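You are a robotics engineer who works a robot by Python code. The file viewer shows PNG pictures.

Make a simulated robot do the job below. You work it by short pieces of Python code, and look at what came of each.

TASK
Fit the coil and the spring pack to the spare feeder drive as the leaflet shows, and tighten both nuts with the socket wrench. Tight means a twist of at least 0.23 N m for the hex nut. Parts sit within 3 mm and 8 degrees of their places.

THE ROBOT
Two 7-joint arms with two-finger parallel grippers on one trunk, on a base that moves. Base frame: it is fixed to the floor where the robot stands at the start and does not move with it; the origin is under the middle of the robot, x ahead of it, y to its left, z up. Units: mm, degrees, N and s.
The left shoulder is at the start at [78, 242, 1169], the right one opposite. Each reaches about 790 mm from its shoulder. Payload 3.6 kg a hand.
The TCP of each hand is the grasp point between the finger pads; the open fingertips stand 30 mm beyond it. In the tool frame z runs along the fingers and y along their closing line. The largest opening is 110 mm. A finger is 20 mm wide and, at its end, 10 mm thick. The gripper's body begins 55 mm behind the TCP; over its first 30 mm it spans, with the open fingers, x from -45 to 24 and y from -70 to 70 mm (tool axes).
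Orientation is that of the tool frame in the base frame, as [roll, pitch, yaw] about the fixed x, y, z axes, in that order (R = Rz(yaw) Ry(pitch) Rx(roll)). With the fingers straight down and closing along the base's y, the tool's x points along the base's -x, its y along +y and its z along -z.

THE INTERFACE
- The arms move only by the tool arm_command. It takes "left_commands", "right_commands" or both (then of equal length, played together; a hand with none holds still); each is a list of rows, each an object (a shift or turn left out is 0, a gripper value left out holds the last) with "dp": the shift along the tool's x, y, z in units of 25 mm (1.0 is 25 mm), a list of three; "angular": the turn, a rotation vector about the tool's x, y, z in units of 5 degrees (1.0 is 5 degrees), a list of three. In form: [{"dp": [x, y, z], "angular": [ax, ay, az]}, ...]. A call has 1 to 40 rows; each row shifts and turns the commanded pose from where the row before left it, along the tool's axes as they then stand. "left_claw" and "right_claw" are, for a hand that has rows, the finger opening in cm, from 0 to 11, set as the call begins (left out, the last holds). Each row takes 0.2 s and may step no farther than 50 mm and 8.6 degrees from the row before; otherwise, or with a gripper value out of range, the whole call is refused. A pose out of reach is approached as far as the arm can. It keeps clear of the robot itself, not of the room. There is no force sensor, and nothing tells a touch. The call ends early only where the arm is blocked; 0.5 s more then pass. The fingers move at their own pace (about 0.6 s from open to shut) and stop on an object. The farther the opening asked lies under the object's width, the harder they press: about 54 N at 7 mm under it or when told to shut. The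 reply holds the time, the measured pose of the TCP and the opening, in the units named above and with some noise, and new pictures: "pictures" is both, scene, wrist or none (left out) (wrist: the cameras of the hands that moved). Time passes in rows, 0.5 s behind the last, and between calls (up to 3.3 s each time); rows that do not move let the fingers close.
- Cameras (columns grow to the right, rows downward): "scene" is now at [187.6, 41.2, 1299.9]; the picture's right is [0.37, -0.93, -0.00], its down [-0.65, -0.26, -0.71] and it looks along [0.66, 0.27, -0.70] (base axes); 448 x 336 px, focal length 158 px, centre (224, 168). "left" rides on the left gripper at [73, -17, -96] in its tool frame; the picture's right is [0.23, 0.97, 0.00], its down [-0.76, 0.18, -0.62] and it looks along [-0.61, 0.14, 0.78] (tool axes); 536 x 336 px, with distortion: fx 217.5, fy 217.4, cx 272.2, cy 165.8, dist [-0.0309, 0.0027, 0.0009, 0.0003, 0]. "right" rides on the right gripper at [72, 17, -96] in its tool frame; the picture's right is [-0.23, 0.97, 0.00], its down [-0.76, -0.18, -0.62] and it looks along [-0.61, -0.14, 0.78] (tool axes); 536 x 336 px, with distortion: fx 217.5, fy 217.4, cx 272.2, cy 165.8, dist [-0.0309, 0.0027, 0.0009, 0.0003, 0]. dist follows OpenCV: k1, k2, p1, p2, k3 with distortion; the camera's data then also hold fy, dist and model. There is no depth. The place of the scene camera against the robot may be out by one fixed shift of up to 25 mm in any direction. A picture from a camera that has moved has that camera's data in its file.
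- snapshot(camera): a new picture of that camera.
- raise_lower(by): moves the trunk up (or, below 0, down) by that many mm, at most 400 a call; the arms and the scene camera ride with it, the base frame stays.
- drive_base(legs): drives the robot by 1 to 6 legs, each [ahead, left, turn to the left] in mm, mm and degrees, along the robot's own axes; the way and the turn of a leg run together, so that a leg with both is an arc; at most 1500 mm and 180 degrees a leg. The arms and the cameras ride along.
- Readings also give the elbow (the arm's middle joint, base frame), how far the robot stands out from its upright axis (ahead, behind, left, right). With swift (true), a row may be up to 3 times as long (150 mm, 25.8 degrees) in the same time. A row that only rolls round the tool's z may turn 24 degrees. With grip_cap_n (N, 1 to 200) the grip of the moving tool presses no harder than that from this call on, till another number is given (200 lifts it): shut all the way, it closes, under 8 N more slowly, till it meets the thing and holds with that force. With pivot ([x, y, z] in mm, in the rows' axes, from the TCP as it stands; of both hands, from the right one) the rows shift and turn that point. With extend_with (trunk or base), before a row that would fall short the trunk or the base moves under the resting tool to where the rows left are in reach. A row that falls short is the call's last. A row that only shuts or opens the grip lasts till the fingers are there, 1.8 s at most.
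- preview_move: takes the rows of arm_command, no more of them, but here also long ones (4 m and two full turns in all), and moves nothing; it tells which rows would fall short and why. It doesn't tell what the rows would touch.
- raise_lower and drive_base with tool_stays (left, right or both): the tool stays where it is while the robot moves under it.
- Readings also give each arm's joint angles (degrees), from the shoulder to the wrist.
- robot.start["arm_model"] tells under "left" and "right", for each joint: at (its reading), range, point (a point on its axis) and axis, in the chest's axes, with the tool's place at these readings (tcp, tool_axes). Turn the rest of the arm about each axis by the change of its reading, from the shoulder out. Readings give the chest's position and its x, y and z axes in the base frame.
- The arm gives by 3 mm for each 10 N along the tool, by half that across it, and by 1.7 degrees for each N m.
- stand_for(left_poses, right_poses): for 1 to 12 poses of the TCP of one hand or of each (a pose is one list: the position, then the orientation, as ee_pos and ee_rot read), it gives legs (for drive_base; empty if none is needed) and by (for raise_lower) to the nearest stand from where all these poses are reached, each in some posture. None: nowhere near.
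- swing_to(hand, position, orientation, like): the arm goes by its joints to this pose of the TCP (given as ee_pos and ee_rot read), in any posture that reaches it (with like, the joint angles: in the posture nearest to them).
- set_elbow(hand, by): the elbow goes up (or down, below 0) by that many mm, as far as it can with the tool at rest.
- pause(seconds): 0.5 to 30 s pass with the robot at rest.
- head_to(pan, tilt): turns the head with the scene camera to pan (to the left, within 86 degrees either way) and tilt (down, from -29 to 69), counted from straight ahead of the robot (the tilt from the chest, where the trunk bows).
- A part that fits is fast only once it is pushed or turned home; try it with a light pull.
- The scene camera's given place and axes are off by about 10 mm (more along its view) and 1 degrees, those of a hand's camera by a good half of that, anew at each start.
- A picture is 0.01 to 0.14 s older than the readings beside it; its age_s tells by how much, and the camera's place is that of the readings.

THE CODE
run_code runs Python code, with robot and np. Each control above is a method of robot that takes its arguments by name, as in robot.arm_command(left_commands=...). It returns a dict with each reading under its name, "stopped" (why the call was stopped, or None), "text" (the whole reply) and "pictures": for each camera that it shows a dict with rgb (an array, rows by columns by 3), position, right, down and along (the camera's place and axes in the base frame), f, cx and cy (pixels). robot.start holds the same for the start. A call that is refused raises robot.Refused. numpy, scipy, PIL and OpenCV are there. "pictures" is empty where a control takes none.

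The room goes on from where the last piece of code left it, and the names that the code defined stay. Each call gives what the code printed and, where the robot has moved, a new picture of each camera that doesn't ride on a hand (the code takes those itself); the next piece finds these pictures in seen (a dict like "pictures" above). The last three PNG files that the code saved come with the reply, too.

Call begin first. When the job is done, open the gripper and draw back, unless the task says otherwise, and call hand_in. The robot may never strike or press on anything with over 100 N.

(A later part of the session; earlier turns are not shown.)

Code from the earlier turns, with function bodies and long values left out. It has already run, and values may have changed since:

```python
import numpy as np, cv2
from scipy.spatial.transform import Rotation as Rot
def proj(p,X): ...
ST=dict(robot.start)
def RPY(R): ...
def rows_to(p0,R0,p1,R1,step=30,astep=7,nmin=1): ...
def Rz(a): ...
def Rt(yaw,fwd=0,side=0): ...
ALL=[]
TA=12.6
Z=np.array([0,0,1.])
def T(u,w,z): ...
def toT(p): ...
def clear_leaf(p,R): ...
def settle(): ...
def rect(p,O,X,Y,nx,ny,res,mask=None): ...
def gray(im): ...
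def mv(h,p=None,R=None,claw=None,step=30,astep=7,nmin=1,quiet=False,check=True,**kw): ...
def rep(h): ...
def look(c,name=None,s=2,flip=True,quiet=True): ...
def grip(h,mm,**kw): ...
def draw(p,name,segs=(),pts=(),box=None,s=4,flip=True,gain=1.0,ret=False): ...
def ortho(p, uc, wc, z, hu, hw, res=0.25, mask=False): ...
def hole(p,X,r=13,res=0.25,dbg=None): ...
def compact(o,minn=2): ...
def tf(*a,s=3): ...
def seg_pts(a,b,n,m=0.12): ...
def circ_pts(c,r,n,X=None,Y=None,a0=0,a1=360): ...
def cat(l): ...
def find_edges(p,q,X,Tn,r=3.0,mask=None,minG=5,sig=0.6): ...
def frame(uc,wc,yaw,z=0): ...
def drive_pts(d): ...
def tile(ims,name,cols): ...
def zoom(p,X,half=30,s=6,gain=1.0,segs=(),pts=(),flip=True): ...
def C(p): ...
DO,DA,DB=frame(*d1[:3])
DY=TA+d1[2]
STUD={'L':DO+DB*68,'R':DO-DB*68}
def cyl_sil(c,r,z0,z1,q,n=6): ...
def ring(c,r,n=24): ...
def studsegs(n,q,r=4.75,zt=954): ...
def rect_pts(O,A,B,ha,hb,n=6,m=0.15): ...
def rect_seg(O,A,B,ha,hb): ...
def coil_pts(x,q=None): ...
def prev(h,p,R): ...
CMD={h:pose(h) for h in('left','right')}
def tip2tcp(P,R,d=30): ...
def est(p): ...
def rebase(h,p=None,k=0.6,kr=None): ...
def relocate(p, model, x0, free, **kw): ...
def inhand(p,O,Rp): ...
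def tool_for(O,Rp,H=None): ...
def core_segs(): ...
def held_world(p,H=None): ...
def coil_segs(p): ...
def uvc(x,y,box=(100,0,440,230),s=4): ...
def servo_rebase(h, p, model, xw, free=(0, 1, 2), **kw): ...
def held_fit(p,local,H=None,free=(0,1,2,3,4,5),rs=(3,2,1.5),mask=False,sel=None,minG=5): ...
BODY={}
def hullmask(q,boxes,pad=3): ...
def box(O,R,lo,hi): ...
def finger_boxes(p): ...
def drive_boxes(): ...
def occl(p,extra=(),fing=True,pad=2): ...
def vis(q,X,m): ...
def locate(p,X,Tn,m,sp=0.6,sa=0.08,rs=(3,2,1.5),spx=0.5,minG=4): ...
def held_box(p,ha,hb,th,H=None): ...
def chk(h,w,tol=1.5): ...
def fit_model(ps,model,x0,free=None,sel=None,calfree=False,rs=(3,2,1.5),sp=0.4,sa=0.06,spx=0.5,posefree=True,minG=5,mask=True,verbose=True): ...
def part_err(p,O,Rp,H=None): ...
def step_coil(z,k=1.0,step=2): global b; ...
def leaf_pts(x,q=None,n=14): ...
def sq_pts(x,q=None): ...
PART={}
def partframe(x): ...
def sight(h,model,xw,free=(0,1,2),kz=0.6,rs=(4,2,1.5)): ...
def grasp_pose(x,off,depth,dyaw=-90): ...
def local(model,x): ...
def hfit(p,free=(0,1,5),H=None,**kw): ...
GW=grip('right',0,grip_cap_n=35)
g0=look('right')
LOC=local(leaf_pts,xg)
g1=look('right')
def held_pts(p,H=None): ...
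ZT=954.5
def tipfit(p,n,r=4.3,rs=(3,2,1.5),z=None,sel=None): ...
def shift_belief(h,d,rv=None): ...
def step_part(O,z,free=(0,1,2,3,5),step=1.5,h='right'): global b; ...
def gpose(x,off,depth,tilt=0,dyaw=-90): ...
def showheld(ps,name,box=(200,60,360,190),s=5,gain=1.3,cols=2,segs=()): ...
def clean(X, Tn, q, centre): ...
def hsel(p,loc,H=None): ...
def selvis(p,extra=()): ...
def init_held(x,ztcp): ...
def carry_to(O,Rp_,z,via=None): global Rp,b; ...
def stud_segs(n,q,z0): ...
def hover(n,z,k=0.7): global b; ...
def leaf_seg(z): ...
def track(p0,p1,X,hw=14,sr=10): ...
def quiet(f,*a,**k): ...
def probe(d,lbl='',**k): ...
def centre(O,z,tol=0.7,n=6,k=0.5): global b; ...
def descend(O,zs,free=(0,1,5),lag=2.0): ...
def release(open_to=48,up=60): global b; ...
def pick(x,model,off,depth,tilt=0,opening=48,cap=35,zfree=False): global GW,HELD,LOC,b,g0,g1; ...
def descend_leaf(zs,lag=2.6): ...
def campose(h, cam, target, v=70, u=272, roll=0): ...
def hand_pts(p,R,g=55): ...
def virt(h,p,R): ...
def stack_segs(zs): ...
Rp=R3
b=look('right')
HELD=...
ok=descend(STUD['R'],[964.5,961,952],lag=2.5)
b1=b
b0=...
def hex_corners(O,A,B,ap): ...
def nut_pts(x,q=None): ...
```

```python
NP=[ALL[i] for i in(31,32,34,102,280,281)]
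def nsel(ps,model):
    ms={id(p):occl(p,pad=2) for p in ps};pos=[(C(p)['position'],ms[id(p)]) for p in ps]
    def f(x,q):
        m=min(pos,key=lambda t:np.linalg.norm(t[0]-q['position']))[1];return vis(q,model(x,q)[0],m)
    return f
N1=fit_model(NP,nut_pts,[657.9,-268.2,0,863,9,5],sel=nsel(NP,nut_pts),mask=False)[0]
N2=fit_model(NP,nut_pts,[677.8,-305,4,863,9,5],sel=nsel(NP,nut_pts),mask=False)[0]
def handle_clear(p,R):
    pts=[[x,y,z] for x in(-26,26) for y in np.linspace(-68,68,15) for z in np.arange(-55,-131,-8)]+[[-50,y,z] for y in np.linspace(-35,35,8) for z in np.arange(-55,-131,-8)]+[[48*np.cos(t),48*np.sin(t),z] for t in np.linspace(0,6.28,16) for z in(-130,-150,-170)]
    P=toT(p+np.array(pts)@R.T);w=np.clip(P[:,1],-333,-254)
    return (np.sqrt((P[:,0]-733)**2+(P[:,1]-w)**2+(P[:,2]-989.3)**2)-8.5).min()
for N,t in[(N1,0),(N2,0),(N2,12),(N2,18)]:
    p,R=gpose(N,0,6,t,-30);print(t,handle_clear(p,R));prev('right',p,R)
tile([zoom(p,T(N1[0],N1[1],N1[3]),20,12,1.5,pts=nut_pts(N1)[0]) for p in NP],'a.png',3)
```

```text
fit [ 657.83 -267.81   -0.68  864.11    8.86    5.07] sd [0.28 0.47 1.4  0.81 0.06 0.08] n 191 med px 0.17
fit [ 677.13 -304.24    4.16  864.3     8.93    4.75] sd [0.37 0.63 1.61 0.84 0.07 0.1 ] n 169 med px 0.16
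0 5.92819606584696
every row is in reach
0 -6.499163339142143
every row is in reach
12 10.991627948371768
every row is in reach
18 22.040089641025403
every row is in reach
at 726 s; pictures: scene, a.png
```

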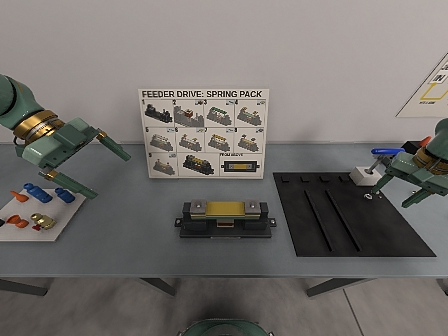

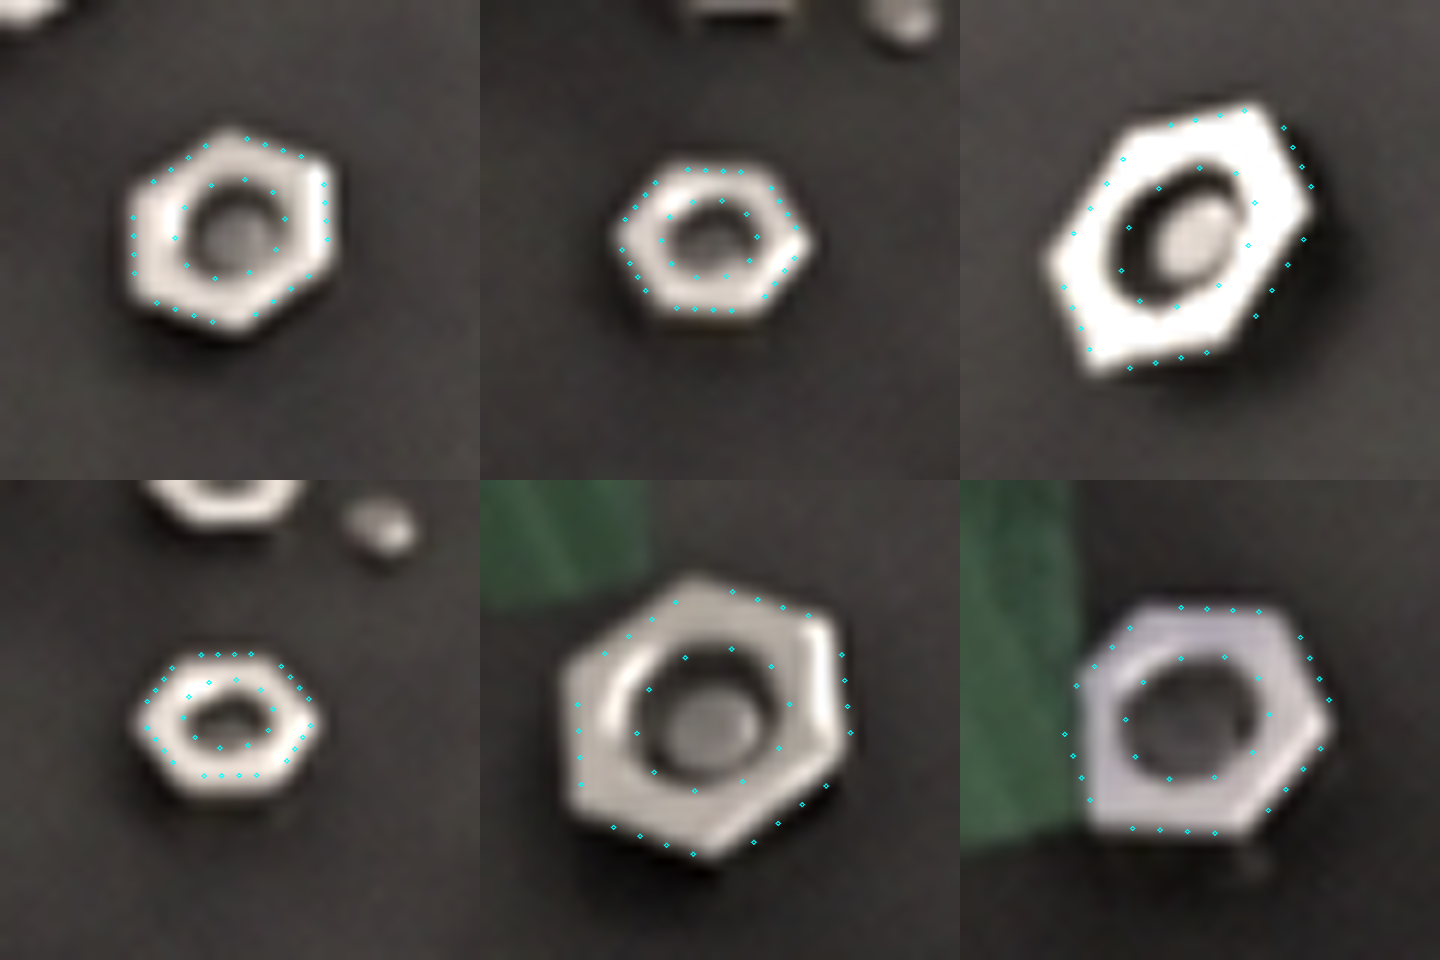

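```python
N1[3]=N2[3]=863.8;N1[4]=N2[4]=8.8;N1[5]=N2[5]=5.0
def pick_nut(x,tilt=0,dyaw=-30,depth=6,cap=25,opening=29):
    global GW,LOC,HELD,b,g0,g1
    p,R=gpose(x,0,depth,tilt,dyaw);up=-R[:,2]/abs(R[2,2])
    def sg(): 
        global b
        b,xx=sight('right',nut_pts,x,free=(0,1),kz=0.5,rs=(4,3,2,1.5));return xx
    mv('right',p+up*40+R[:,0]*12,R,claw=opening,step=10,quiet=True);sg()
    mv('right',p+up*13,R,step=5,quiet=True);sg()
    mv('right',p+up*1,R,step=3,quiet=True);sg()
    mv('right',p,R,quiet=True)
    GW=grip('right',0,grip_cap_n=cap);settle();rep('right');g0=look('right')
    e,Re=est(g0);O,Rp_=partframe(x);LOC=local(nut_pts,x);zt=0.6*e[2]+0.4*g0['cp'][2]
    HELD=hfit(g0,(0,1),(Re.T@(O-np.r_[e[:2],zt]),Re.T@Rp_))[0]
    print('held',HELD[0],RPY(HELD[1]))
    mv('right',p+up*11,step=2,quiet=True);settle();chk('right',GW);g1=look('right');hfit(g1,(0,1))
def clean(X,Tn,q,centre):
    n=np.cross(Tn,Z);v=X-centre;n*=np.sign((n*v).sum(1))[:,None]
    c=q['position']-X;c/=np.linalg.norm(c,axis=1,keepdims=True)
    straight=np.r_[np.linalg.norm(Tn[1:]-Tn[:-1],axis=1)<1e-3,False]|np.r_[False,np.linalg.norm(Tn[1:]-Tn[:-1],axis=1)<1e-3]
    if len(X)==34: return np.ones(34,bool)
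    return ~(straight&((n*c).sum(1)>0.12))
pick_nut(N1)
showheld([b,g0,g1],'a.png',box=(240,85,320,165),s=7,gain=1.4,cols=3)
```

```text
pic 282 right
fit [ 658.59 -267.25   -0.68  863.8     8.8     5.  ] sd [0.12 0.11] n 34 med px 0.14
  hand off [-1.18  0.07  0.05] rot [-0.2   0.07 -0.12] dyaw 0.00
pic 283 right
fit [ 658.5  -267.41   -0.68  863.8     8.8     5.  ] sd [0.1  0.09] n 34 med px 0.13
  hand off [ 0.88 -0.72 -0.19] rot [-0.16  0.07 -0.12] dyaw 0.00
pic 284 right
fit [ 658.75 -268.11   -0.68  863.8     8.8     5.  ] sd [0.1  0.09] n 34 med px 0.17
  hand off [-0.82  0.05  0.16] rot [ 0.18  0.13 -0.06] dyaw 0.00
right grip 16.3
right T [ 657.82 -267.34  887.4 ] err [-0.    0.48 -0.4 ] ang [-0.09  0.05 -0.02] grip 16.3 J [ 104   70 -112   90 -114   86 -155]
pic 285 right
fit [ 0.57 -0.29  0.    0.    0.    0.  ] sd [0.12 0.13] n 23 med px 0.21
held [-0.19  0.07 24.07] [-179.89   -0.06  149.97]
pic 286 right
fit [ 0.03 -0.05  0.    0.    0.    0.  ] sd [0.12 0.13] n 23 med px 0.2
at 736 s; pictures: scene, a.png
```

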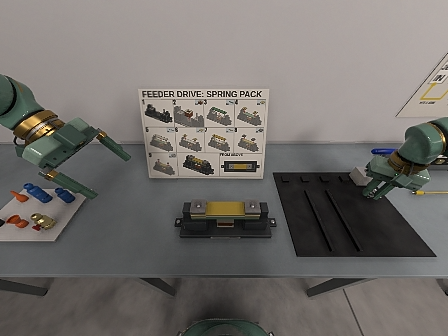

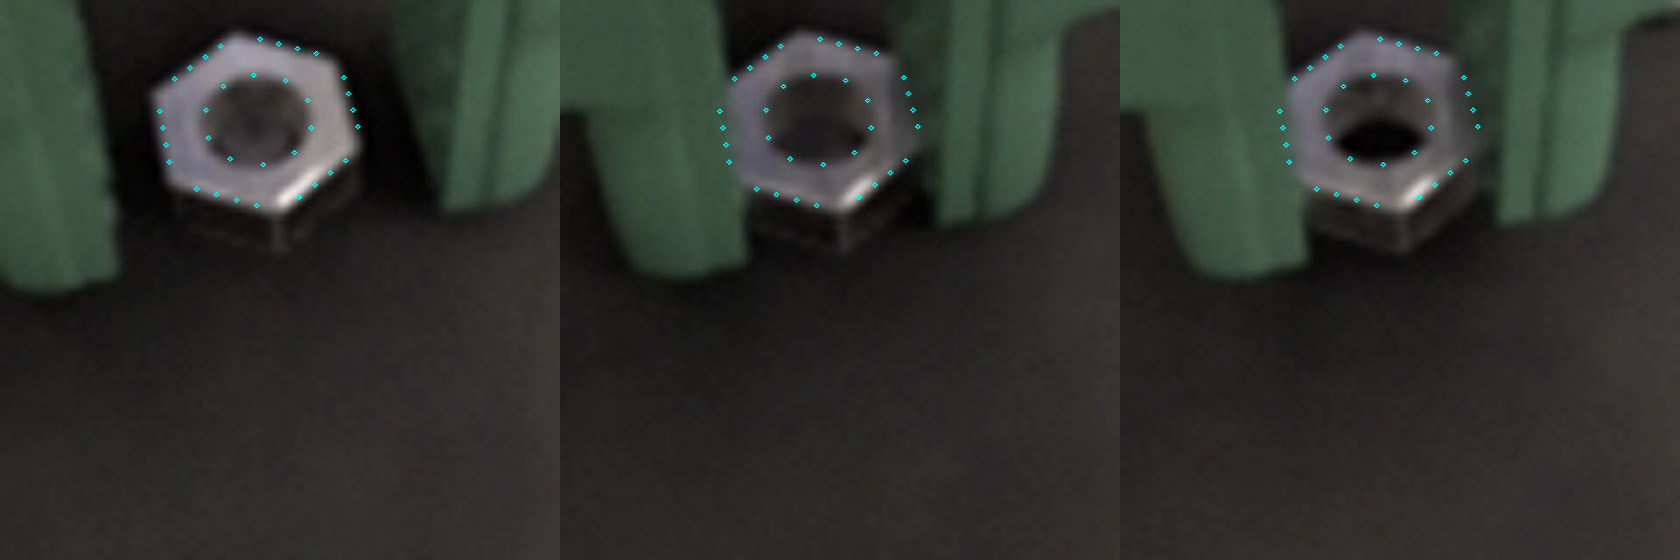

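```python
mv('right',T(625,-250,915),step=5,quiet=True);chk('right',GW)
mv('right',T(590,-100,1005),step=9,quiet=True);chk('right',GW)
def swept_clear(p,R,c,zt):
    pts=[[x,y,z] for x in(-10,10) for y in(-17,17) for z in np.arange(-55,31,5)]+[[x,y,z] for x in(-50,26) for y in np.linspace(-70,70,8) for z in np.arange(-55,-131,-15)]+[[x,y,z] for x in(55,100) for y in(-45,10) for z in(-70,-130)]
    P=p+np.array(pts)@R.T;r=np.linalg.norm((P-c)[:,:2],axis=1);h=P[:,2]-zt
    d1_=np.hypot(np.maximum(r-110,0),np.maximum(45-h,0));d2_=np.maximum(r-45,0)
    return min(d1_.min(),d2_.min())
for az,dist,zc in[(-125,240,975),(-135,230,970),(-115,230,975),(-125,220,965)]:
    cam=STUD['L']-T(np.cos(np.radians(az)),np.sin(np.radians(az)),0)*dist+Z*zc
    p,R=campose('left',cam,STUD['L']+Z*952,v=75,roll=-13)
    r=robot.preview_move(left_commands=rows_to(*CMD['left'],p,R,60,12))
    print(az,dist,toT(p),RPY(R),'clear',swept_clear(p,R,STUD['L'],975),'leaf',clear_leaf(p,R),hand_pts(p,R,0)[:,2].min(),hand_pts(p,R,0)[-1],r['text'][:100])
```

```text
-125 240 [ 656.27  361.55 1008.25] [-178.02   69.03   65.99] clear 6.286942674627573 leaf 65.75178860167738 939.3500909537722 [ 767.29  499.96 1076.2 ] left hand would fall short: row 3, 4 (row 3: joint 5 at its end (1 is at the shoulder); short by 25.
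-135 230 [ 665.01  339.58 1005.26] [-178.1    70.03   55.91] clear 5.728666540781128 leaf 57.46072786017068 934.6623333698709 [ 799.2   457.43 1070.12] left hand would fall short: row 3, 4, 5 (row 3: joint 5 at its end (1 is at the shoulder); short by 
-115 230 [ 634.17  364.78 1007.77] [-178.    68.8   76. ] clear 3.1227364466438368 leaf 86.0679171262743 939.2777828712806 [ 719.35  520.11 1076.45] left hand would fall short: row 4 (row 4: joint 5 at its end (1 is at the shoulder); short by 11.0 m
-125 220 [ 645.54  346.23 1002.46] [-178.2    71.12   65.81] clear 5.451995901635363 leaf 71.20780570943192 930.0162368390846 [ 757.91  486.58 1063.9 ] left hand would fall short: row 3, 4 (row 3: joint 5 at its end (1 is at the shoulder); short by 22.
at 743 s; pictures: scene
```

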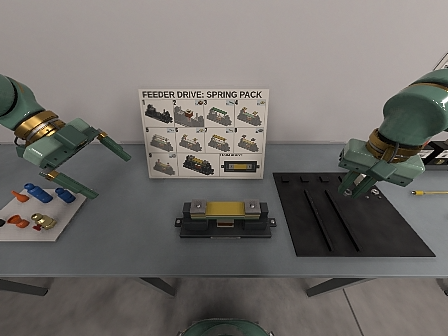

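```python
def fmask(h,p,R,g=0):
    q=virt(h,p,R);o=[]
    for s_ in(-1,1):
        o.append(box(p,R,(-10,s_*g,0),(10,s_*(g+10),30)));o.append(box(p,R,(-10,s_*g,-50),(10,s_*(g+19),5)))
    return q,hullmask(q,o,3)|BODY[h]
def scan(n,us,ws,yaws,fwds,zs,top=8,minclear=16):
    c=STUD[n];out=[]
    for yaw in yaws:
      for fwd in fwds:
        for u in us:
          for w in ws:
            for z in zs:
                R=Rt(TA+yaw,fwd);p=T(u,w,z);hp=hand_pts(p,R,0)
                if hp[:,2].min()<900: continue
                cl=swept_clear(p,R,c,975)
                if cl<minclear or clear_leaf(p,R)<30: continue
                q,m=fmask('left',p,R);X=box(c,np.eye(3),(-14,-14,942),(14,14,968));uv=proj(q,X)
                if uv[:,1].min()<5 or uv[:,0].min()<20 or uv[:,0].max()>515 or not vis(q,X,m).all(): continue
                d=q['position']-(c+Z*950);out.append((np.linalg.norm(d),np.degrees(np.arcsin(d[2]/np.linalg.norm(d))),cl,yaw,fwd,u,w,z,*uv.mean(0)))
    out.sort(key=lambda t:t[0]+3*abs(t[1]-6));k=0
    for o in out[:60]:
        r=robot.preview_move(left_commands=rows_to(*CMD['left'],T(*o[5:8]),Rt(TA+o[3],o[4]),60,12))
        if 'every row' in r['text']:
            print(np.round(o));k+=1
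            if k>=top: break
    print(len(out))
scan('L',[600,630,660,690],[300,330,360],[-75,-90,-105],[45,55],[955,970])
```

```text
[ 232.    5.   19. -105.   55.  660.  360.  970.  210.  130.]
[ 231.    1.   19. -105.   55.  660.  360.  955.  208.  144.]
[ 246.    4.   27. -105.   55.  690.  360.  970.  183.  125.]
3
at 743 s; pictures: scene
```

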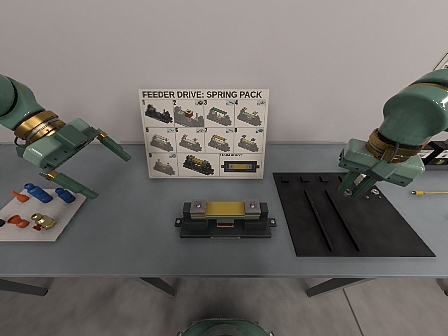

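```python
mv('left',T(660,400,1000),Rt(TA-105,55),claw=0,step=20);mv('left',T(660,360,970),step=10);settle()
o0=look('left')
def nutR(yaw): return Rt(TA+yaw)@HELD[1]
def level(H):  # nut axis along the tool's z
    return (H[0],Rot.from_euler('xyz',[180,0,RPY(H[1])[2]],degrees=True).as_matrix())
HELD=level(HELD)
Rp=nutR(-30);mv('right',*tool_for(STUD['L']+T(0,-90,990),Rp),step=9);chk('right',GW)
Rp=nutR(45);mv('right',*tool_for(STUD['L']+Z*978,Rp),step=8,astep=5);chk('right',GW);settle();b=rebase('right',None,0.8);hfit(b,(0,1))
o1=look('left')
tile([zoom(o0,STUD['L']+Z*950,40,10,1.5,segs=stud_segs('L',C(o0),944)),zoom(o1,STUD['L']+Z*950,40,10,1.5)],'a.png',2)
draw(b,'b.png',stud_segs('L',C(b),944),held_pts(b),box=(190,30,370,190),s=6,gain=1.2)
```

```text
left T [ 660.57  399.11 1000.7 ] err [ 0.57 -0.89  0.7 ] ang [-0.42 -0.01  0.06] grip 62.5 J [ 89  58 -86  93 163 -84 -58]
left T [659.96 360.62 969.5 ] err [-0.04  0.62 -0.5 ] ang [ 0.07 -0.14 -0.04] grip 0.0 J [ 85  54 -86  94 157 -77 -59]
pic 287 left
right T [ 576.35  176.83 1012.6 ] err [ 0.14  0.84 -1.47] ang [0.05 0.09 0.1 ] grip 16.3 J [ 109   18  -95  111 -114  103  -90]
right T [ 577.16  267.54 1000.4 ] err [ 0.84  1.76 -1.67] ang [-0.14  0.14  0.2 ] grip 16.3 J [ 113    1 -100   97 -105   94 -160]
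pic 288 right
rebase right [ 0.1   0.88 -0.98] [-0.11  0.16  0.08]
fit [-0.16  0.03  0.    0.    0.    0.  ] sd [0.13 0.14] n 18 med px 0.15
pic 289 left
at 758 s; pictures: scene, a.png, b.png
```

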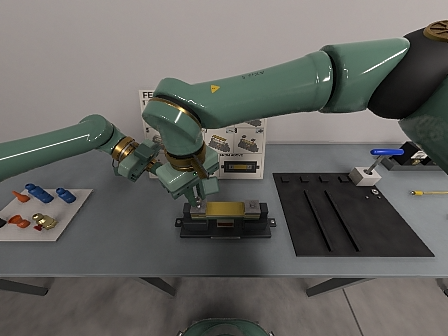

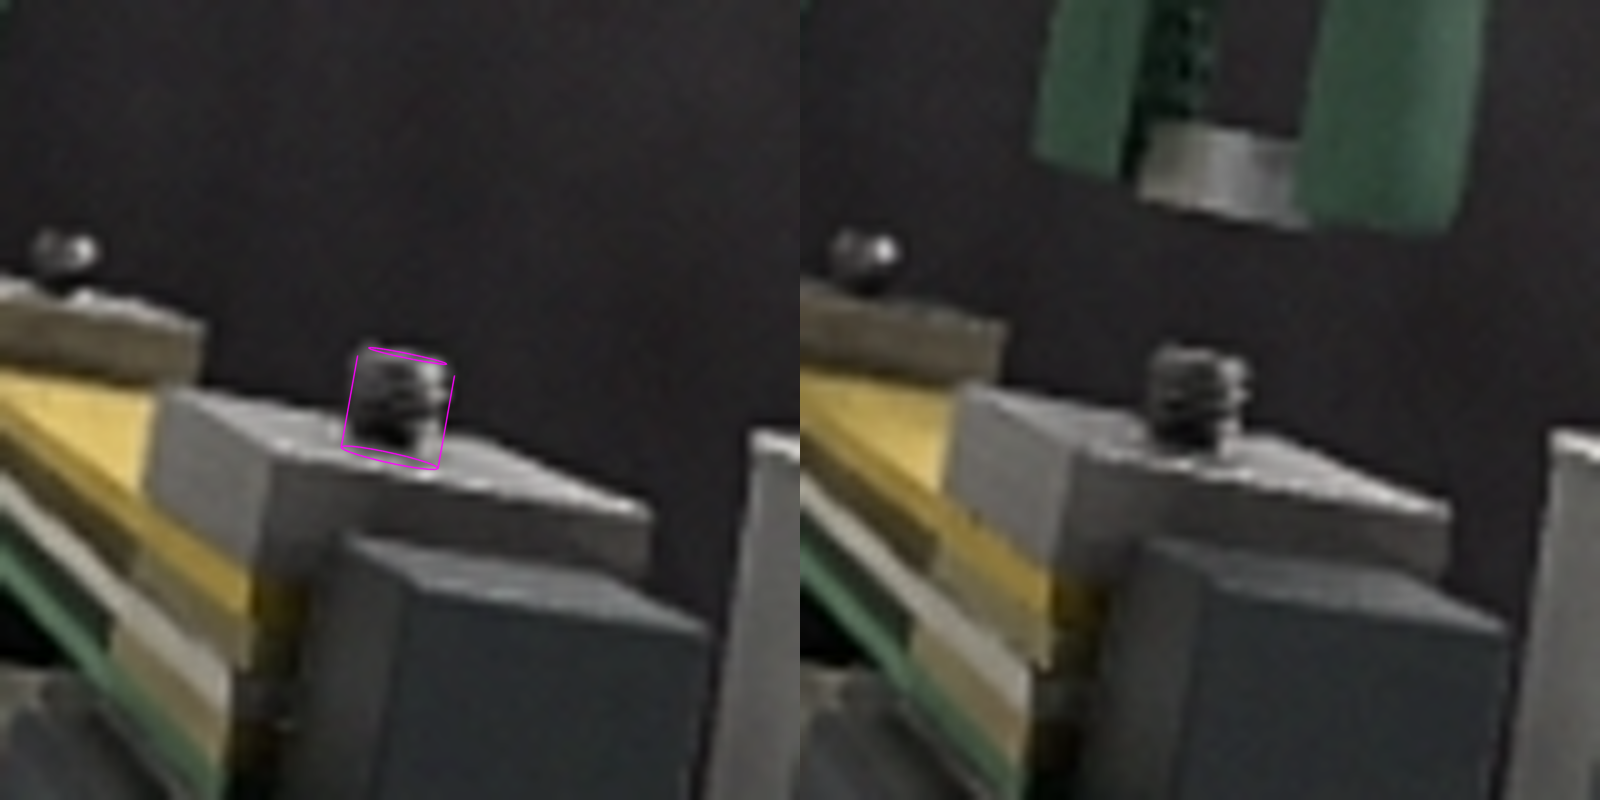

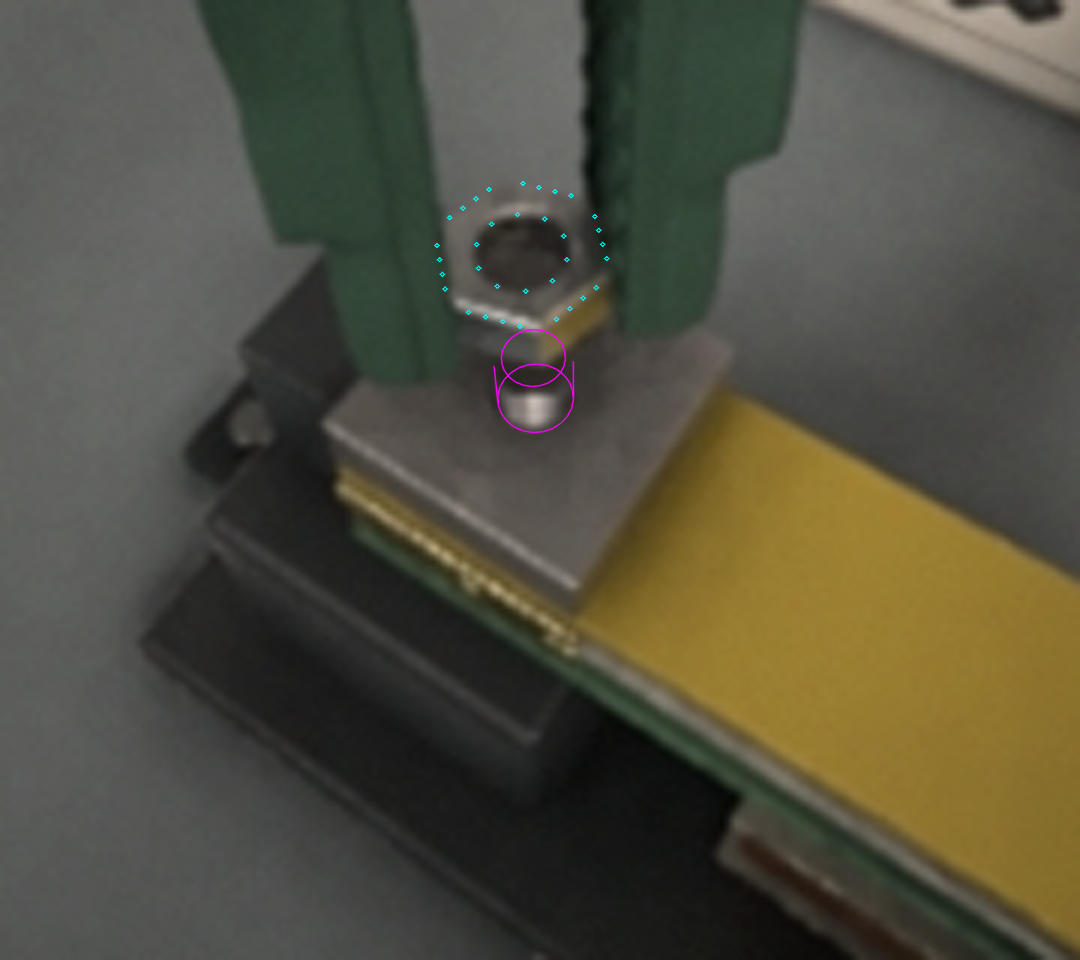

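```python
def side(p,c,zc=953,hw=26,hh=20,res=1/14,gain=1.6,marks=()):
    q=C(p);v=(c+Z*zc-q['position'])*[1,1,0];v/=np.linalg.norm(v);r=np.cross(v,Z)
    im,_=rect(q,c+Z*(zc+hh)-r*hw,r,-Z,int(2*hw/res),int(2*hh/res),res)
    im=np.ascontiguousarray(np.clip(im*float(gain),0,255).astype(np.uint8))
    for z in range(int(zc-hh)//5*5+5,int(zc+hh),5):
        y=int((zc+hh-z)/res);cv2.line(im,(0,y),(14,y),(0,255,255),1);cv2.putText(im,str(z),(16,y+4),0,0.4,(0,255,255))
    for s_ in range(-20,21,5):
        x=int((hw+s_)/res);cv2.line(im,(x,0),(x,22 if s_==0 else 10),(0,255,255),1);cv2.line(im,(x,im.shape[0]-(22 if s_==0 else 10)),(x,im.shape[0]),(0,255,255),1)
    for P in marks:
        o,d=q['position'],np.array(P)-q['position'];X=o+d*((c-o)@v)/(d@v)
        cv2.circle(im,(int(((X-c)@r+hw)/res),int((zc+hh-X[2])/res)),2,(255,0,255),-1)
    return im
def nut_marks(p):
    O,R=held_world(p);cs=hex_corners(O,R[:,0],R[:,1],8.5)[:6];return list(cs)+list(cs-R[:,2]*8.4)
centre(STUD['L'],965.5,tol=0.5)
o1=look('left')
tile([side(o1,STUD['L'],958,marks=nut_marks(b)),draw(b,None,stud_segs('L',C(b),944),held_pts(b),box=(235,75,325,165),s=7,gain=1.3,ret=True)],'a.png',2)
```

```text
part at z 966.3 off [0.31 1.35 0.77] ang [-0.11  0.11  0.12]
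part at z 964.9 off [ 0.23  0.28 -0.63] ang [ 0.4  -0.36  0.1 ]
pic 292 left
at 761 s; pictures: scene, a.png
```

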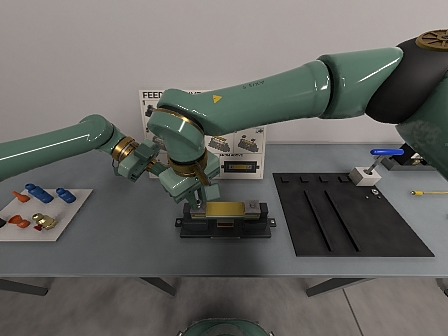

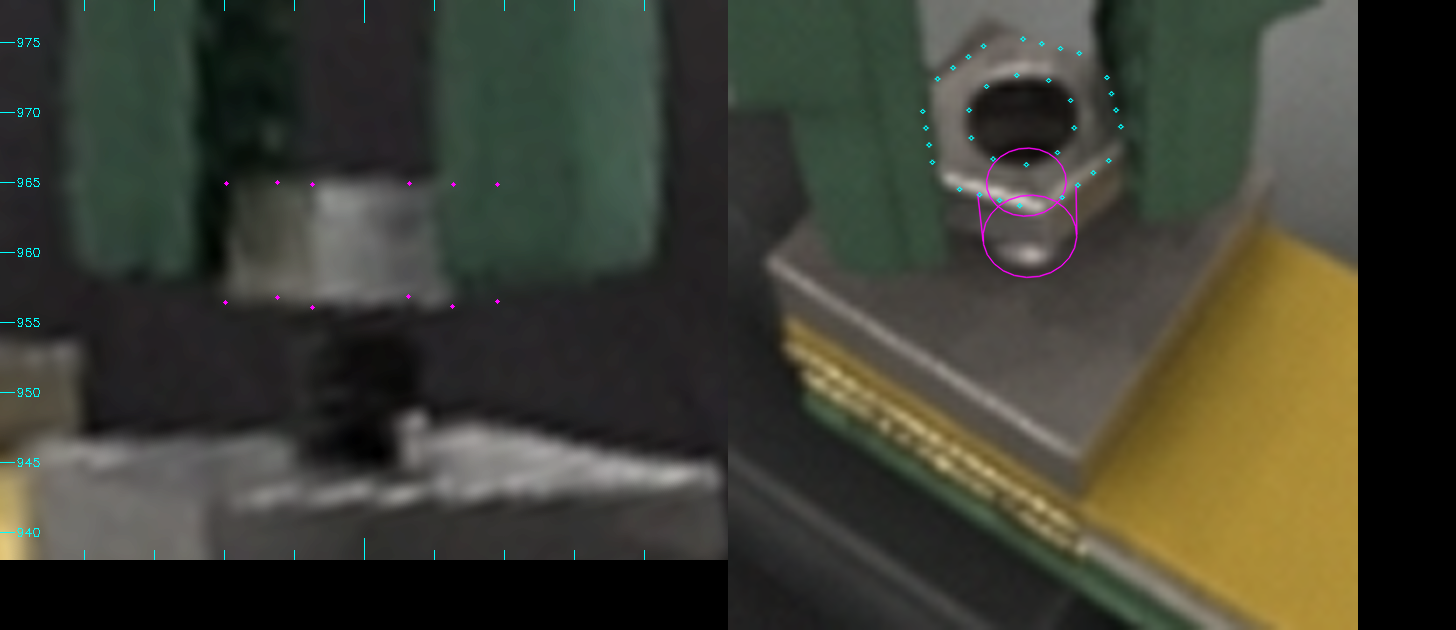

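```python
def both(n,zc=955):
    global b,o1
    settle();b=quiet(look,'right');o1=quiet(look,'left');O,R=held_world(b)
    print('nut top z %.1f'%O[2],'cmd %.1f'%(CMD['right'][0][2]-HELD[0][2]),'off',toT(O-STUD[n])[:2],'angerr',toT(np.degrees(Rot.from_matrix(est(b)[1]@CMD['right'][1].T).as_rotvec())),'grip',ST['right_grip_width'],'J7',ST['right_joint angles'][6])
    return side(o1,STUD[n],zc,hw=20,hh=17,res=1/10)
ims=[]
for z in(962.5,960.5,958.5):
    mv('right',*tool_for(STUD['L']+Z*z,Rp),step=1,quiet=True);ims.append(both('L'));hfit(b,(0,1))
ims.append(draw(b,None,(),held_pts(b),box=(240,80,320,148),s=5,gain=1.3,ret=True))
tile(ims,'a.png',4)
```

```text
nut top z 962.0 cmd 962.5 off [1.31 0.48] angerr [ 0.37 -0.32  0.06] grip 16.3 J7 -158.5
fit [-0.13  0.03  0.    0.    0.    0.  ] sd [0.11 0.13] n 22 med px 0.12
nut top z 959.6 cmd 960.5 off [0.31 0.2 ] angerr [ 0.37 -0.52  0.06] grip 16.3 J7 -158.3
fit [-0.11  0.02  0.    0.    0.    0.  ] sd [0.11 0.13] n 23 med px 0.13
nut top z 958.5 cmd 958.5 off [-0.29 -0.15] angerr [ 0.31 -0.46  0.13] grip 16.3 J7 -158.6
fit [-0.13  0.01  0.    0.    0.    0.  ] sd [0.11 0.12] n 23 med px 0.11
at 764 s; pictures: scene, a.png
```

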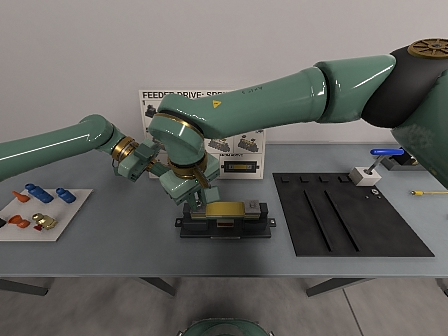

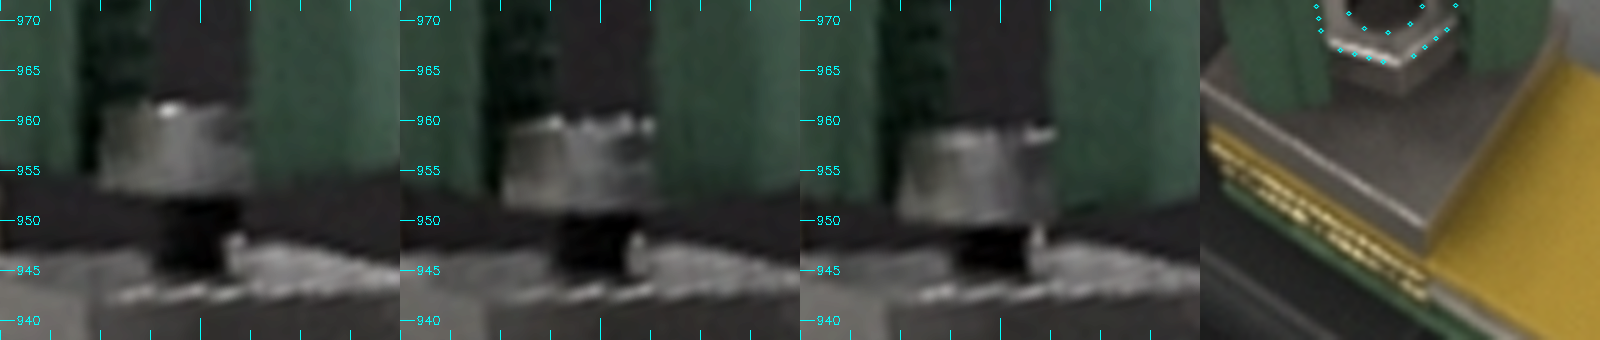

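```python
ims=[]
for z in(957,955.5,954):
    mv('right',*tool_for(STUD['L']+Z*z,Rp),step=1,quiet=True);ims.append(both('L'));hfit(b,(0,1))
    if held_world(b)[0][2]-z>2: break
ims.append(draw(b,None,(),held_pts(b),box=(240,95,320,163),s=5,gain=1.3,ret=True))
tile(ims,'a.png',4)
```

```text
nut top z 958.6 cmd 957.0 off [-0.36 -0.2 ] angerr [ 0.35 -0.57  0.12] grip 16.3 J7 -158.6
fit [-0.12 -0.02  0.    0.    0.    0.  ] sd [0.11 0.13] n 23 med px 0.11
nut top z 958.3 cmd 955.5 off [0.56 0.57] angerr [ 0.41 -0.6   0.14] grip 16.3 J7 -158.5
fit [-0.1  -0.03  0.    0.    0.    0.  ] sd [0.11 0.12] n 23 med px 0.09
at 766 s; pictures: scene, a.png
```

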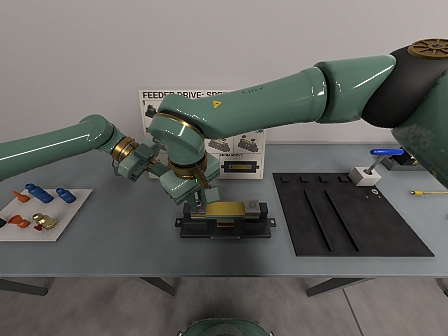

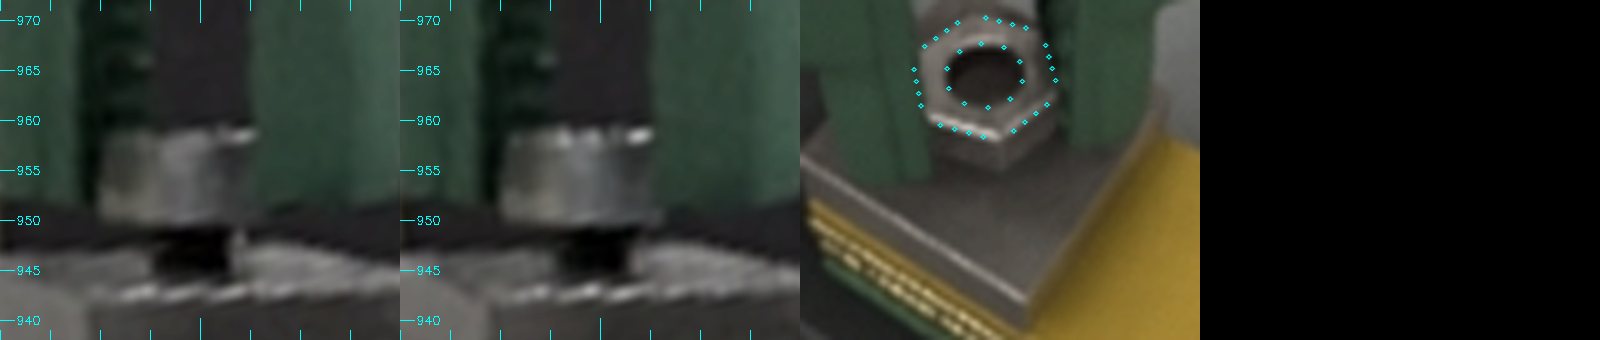

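```python
YAW=45;ZC=956.5
def turn(n,dyaw,dz,astep=7):
    global YAW,ZC,Rp
    k=int(np.ceil(abs(dyaw)/110))
    for i in range(k):
        YAW+=dyaw/k;ZC+=dz/k;Rp=nutR(YAW);mv('right',*tool_for(STUD[n]+Z*ZC,Rp),astep=astep,quiet=True)
mv('right',*tool_for(STUD['L']+Z*ZC,Rp),quiet=True)
ims=[]
for dy in(-77,-90,-90,-60):
    turn('L',dy,dy/360*1.5,5);ims.append(both('L'));hfit(b,(0,1,5))
tile(ims,'a.png',4)
draw(b,'b.png',(),held_pts(b),box=(220,80,340,180),s=7,gain=1.3)
```

```text
nut top z 958.1 cmd 956.2 off [ 0.44 -0.48] angerr [ 0.3  -0.35 -0.06] grip 16.3 J7 -84.0
fit [-0.01 -0.16  0.    0.    0.   -1.05] sd [0.11 0.13 3.16] n 23 med px 0.08
nut top z 957.8 cmd 955.8 off [-0.07 -0.06] angerr [ 0.31 -0.28  0.14] grip 16.3 J7 -0.5
fit [ 0.73 -0.68  0.    0.    0.   -0.44] sd [0.14 0.17 4.06] n 16 med px 0.17
nut top z 956.6 cmd 955.4 off [-0.76  0.18] angerr [ 0.07 -0.43  0.07] grip 16.3 J7 82.3
fit [ 0.96 -0.57  0.    0.    0.   -0.04] sd [0.15 0.16 4.  ] n 14 med px 0.08
nut top z 957.0 cmd 955.2 off [0.12 0.6 ] angerr [-0.06 -0.42 -0.01] grip 16.3 J7 142.4
fit [ 0.15 -0.06  0.    0.    0.    1.16] sd [0.12 0.14 3.84] n 20 med px 0.14
at 783 s; pictures: scene, a.png, b.png
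```

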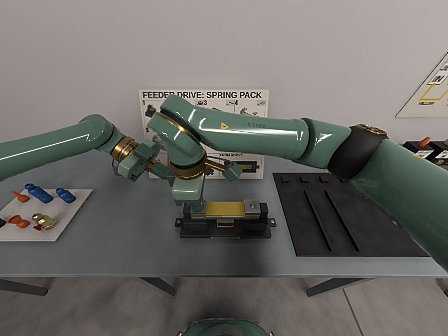

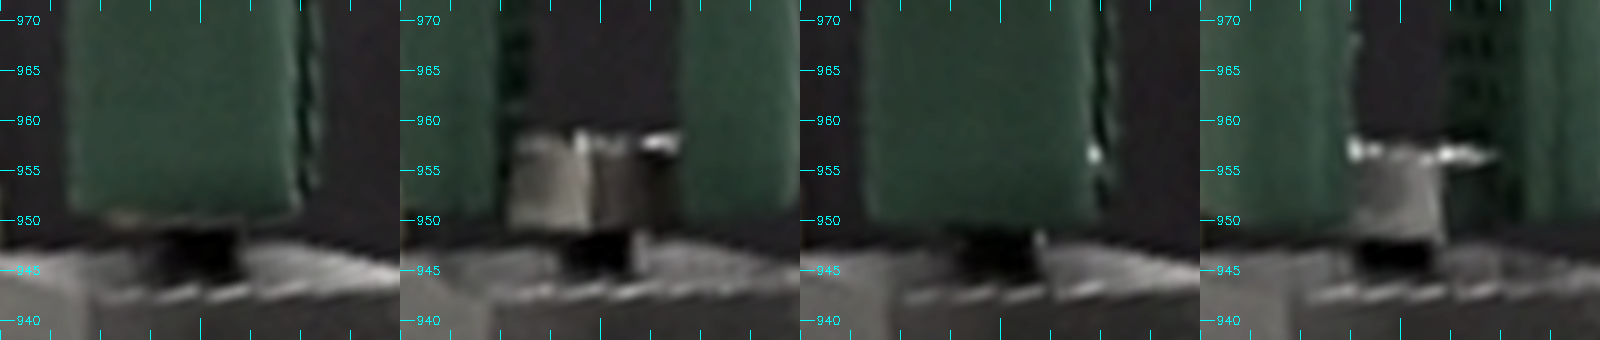

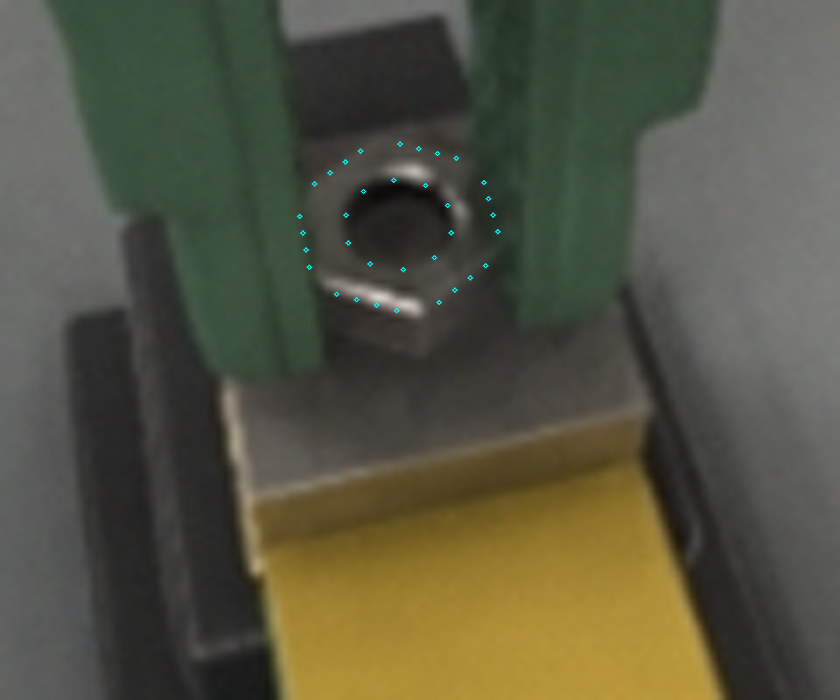

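```python
print('elbow',toT(ST['right_elbow']),ST['right_joint angles'])
def plate_model(x,q=None):
    O,A,B=frame(x[0],x[1],x[2],x[3]);return cat(rect_pts(O,A,B,19.1,19.1,7)+[circ_pts(O+Z*(x[4]-x[3]),3.95,12,A,B)])
for n,i in(('L',262),('R',279)):
    c=toT(STUD[n]);relocate(ALL[i],plate_model,[c[0],c[1],-0.3,945,ZT],[0,1,2,3,4],rs=(3,2,1.5),minG=3)
def regrip(n,back,z,cap=20):
    global YAW,ZC,GW,Rp
    ZC=z;mv('right',*tool_for(STUD[n]+Z*ZC,Rp),quiet=True)
    grip('right',30)
    turn(n,back,0,8);settle();p=quiet(look,'right');rebase('right',p,0.5)
    mv('right',*tool_for(STUD[n]+Z*ZC,Rp),quiet=True)
    im=both(n);GW=grip('right',0,grip_cap_n=cap);return im
ims=[regrip('L',300,956.7)];ims.append(both('L'))
turn('L',-150,-0.62);ims.append(both('L'));turn('L',-150,-0.62);ims.append(both('L'))
tile(ims,'a.png',4);print('elbow',toT(ST['right_elbow']),ST['right_joint angles'])
```

```text
elbow [ 566.95  -17.91 1124.1 ] [89.6, 0.8, -80.4, 97.3, -143.0, 125.3, 142.4]
fit [576.81 265.74  -0.85 943.33 954.71] sd [0.13 0.37 0.58 0.81 0.88] n 39 med px 0.18
fit [575.   129.44  -0.79 943.99 955.02] sd [0.12 0.37 0.56 0.8  0.88] n 40 med px 0.17
right grip 30.1
rebase right [0.13 0.91 0.01] [ 0.17 -0.22 -0.12]
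nut top z 956.7 cmd 956.7 off [0.22 0.97] angerr [ 0.17 -0.22 -0.13] grip 30.1 J7 -140.1
right grip 16.6
nut top z 955.8 cmd 956.7 off [0.58 0.82] angerr [ 0.33 -0.21 -0.1 ] grip 16.6 J7 -140.2
nut top z 956.0 cmd 956.1 off [-0.9  -0.95] angerr [ 0.27 -0.28 -0.23] grip 16.6 J7 6.4
nut top z 954.7 cmd 955.5 off [-0.61 -0.05] angerr [ 0.17 -0.13 -0.05] grip 16.6 J7 143.8
elbow [ 566.55  -19.66 1125.4 ] [90.3, 1.1, -81.5, 97.2, -140.9, 123.1, 143.8]
at 810 s; pictures: scene, a.png
```

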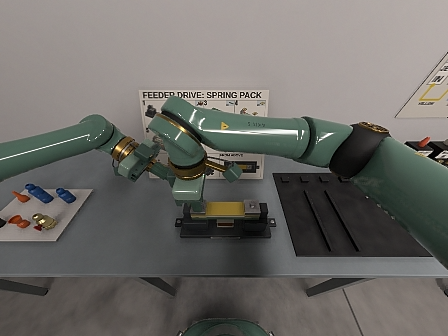

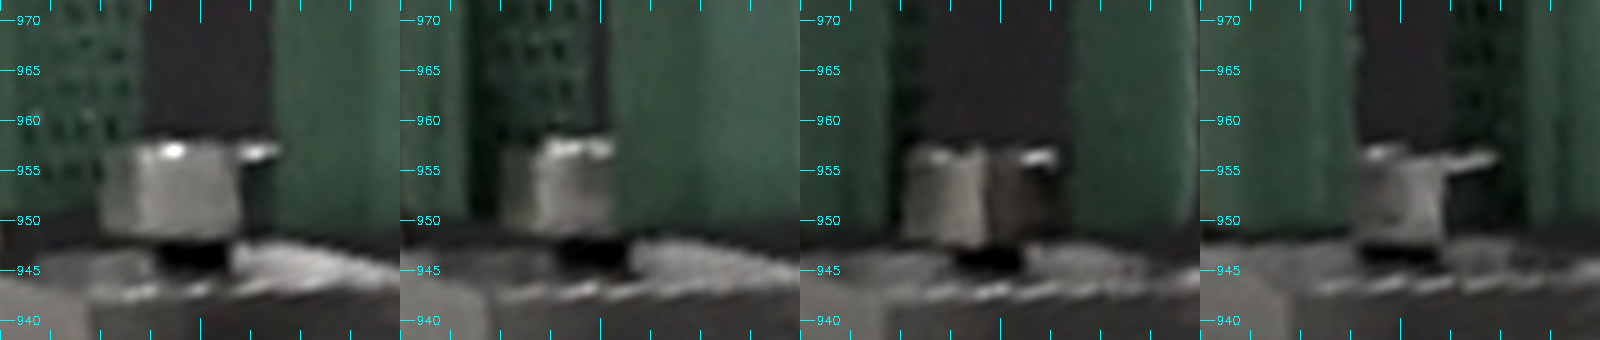

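```python
def reg(p,ref,X,hw=16,hh=9):
    u,v=np.round(proj(C(ref),X)[0]).astype(int);a=gray(ref['rgb']);c=gray(p['rgb']);sr=6
    t=a[v-hh:v+hh+1,u-hw:u+hw+1];w=c[v-hh-sr:v+hh+sr+1,u-hw-sr:u+hw+sr+1]
    m=cv2.matchTemplate(w,t,cv2.TM_CCOEFF_NORMED);_,mx,_,(x,y)=cv2.minMaxLoc(m)
    x=int(np.clip(x,1,2*sr-1));y=int(np.clip(y,1,2*sr-1))
    fx=0.5*(m[y,x-1]-m[y,x+1])/(m[y,x-1]-2*m[y,x]+m[y,x+1]);fy=0.5*(m[y-1,x]-m[y+1,x])/(m[y-1,x]-2*m[y,x]+m[y+1,x])
    q=dict(ref);q.pop('blur',None);q['rgb']=cv2.warpAffine(p['rgb'],np.float32([[1,0,-(x+fx-sr)],[0,1,-(y+fy-sr)]]),(536,336),flags=cv2.INTER_CUBIC);return q
REF=o0;XREF=STUD['L']+DA*19+DB*19+Z*931
def sv(p,n,**k):
    q=reg(p,REF,XREF);O=STUD[n]
    return side(q,O,951,hw=20,hh=13,res=1/13,**k)
LV=[p for p in ALL[292:] if p['cam']=='left'];print([p['id'] for p in LV])
mk=[STUD['L']+Z*944+DA*a+DB*c for a in(-19,19) for c in(-19,19)]
tile([sv(p,'L',marks=mk) for p in[o0,LV[5],LV[7],LV[9],LV[10],LV[12],LV[13]]],'a.png',3)
```

```text
[292, 294, 296, 298, 300, 302, 304, 306, 308, 310, 313, 315, 317, 319]
at 810 s; pictures: a.png
```

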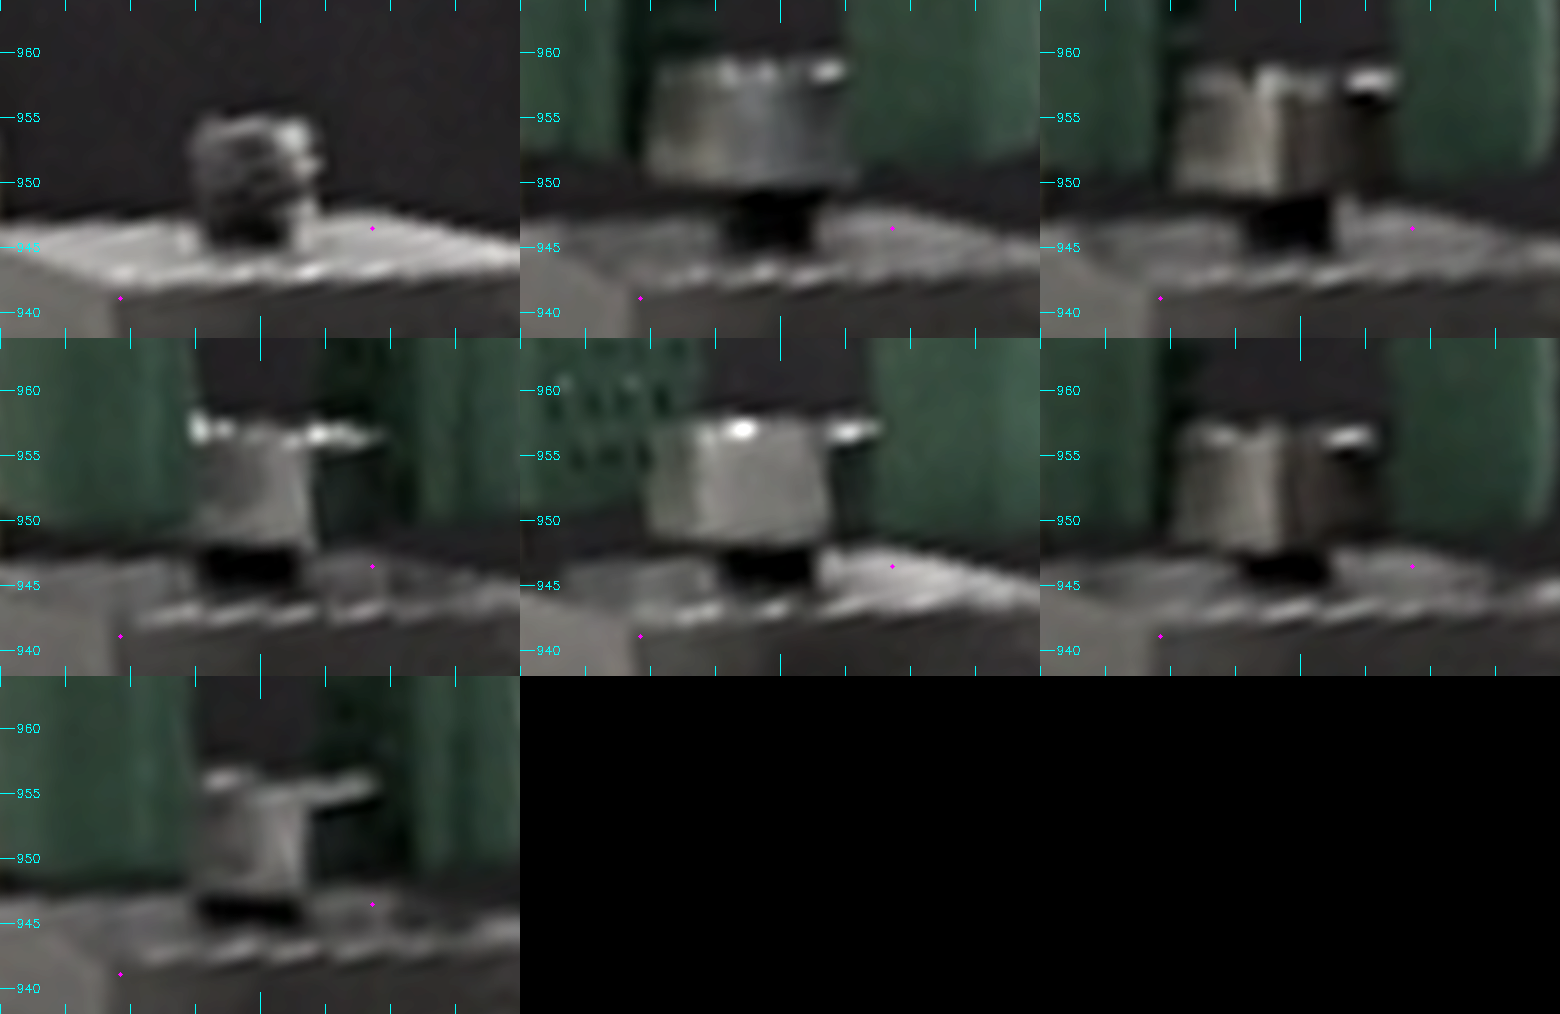

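```python
def both(n,zc=955):
    global b,o1
    settle();b=quiet(look,'right');o1=quiet(look,'left');O,R=held_world(b)
    print('hand z (as nut top) %.1f'%O[2],'cmd %.1f'%(CMD['right'][0][2]-HELD[0][2]),'off',toT(O-STUD[n])[:2],'angerr',toT(np.degrees(Rot.from_matrix(est(b)[1]@CMD['right'][1].T).as_rotvec())),'grip',ST['right_grip_width'],'J7',ST['right_joint angles'][6])
    return sv(o1,n)
ims=[regrip('L',300,956.0,cap=15)]
turn('L',-150,-0.62);ims.append(both('L'));turn('L',-150,-0.62);ims.append(both('L'))
ims.append(regrip('L',300,954.8,cap=12))
tile(ims,'a.png',2)
draw(b,'b.png',(),held_pts(b),box=(220,80,340,180),s=7,gain=1.3)
```

```text
right grip 30.6
rebase right [-0.03  0.42  0.81] [ 0.06  0.14 -0.21]
hand z (as nut top) 956.9 cmd 956.0 off [-0.18  0.52] angerr [ 0.1   0.17 -0.27] grip 30.6 J7 -140.2
right grip 16.4
hand z (as nut top) 955.4 cmd 955.4 off [ 0.29 -0.15] angerr [ 0.4  -0.5  -0.35] grip 16.4 J7 6.9
hand z (as nut top) 956.5 cmd 954.8 off [-1.06 -0.01] angerr [-0.1  -0.5  -0.39] grip 16.4 J7 145.1
right grip 30.8
rebase right [ 0.58 -1.14  0.87] [ 0.08 -0.21 -0.4 ]
hand z (as nut top) 956.3 cmd 954.8 off [ 0.19 -0.63] angerr [ 0.07 -0.17  0.1 ] grip 30.8 J7 -140.0
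right grip 16.5
at 852 s; pictures: scene, a.png, b.png
```

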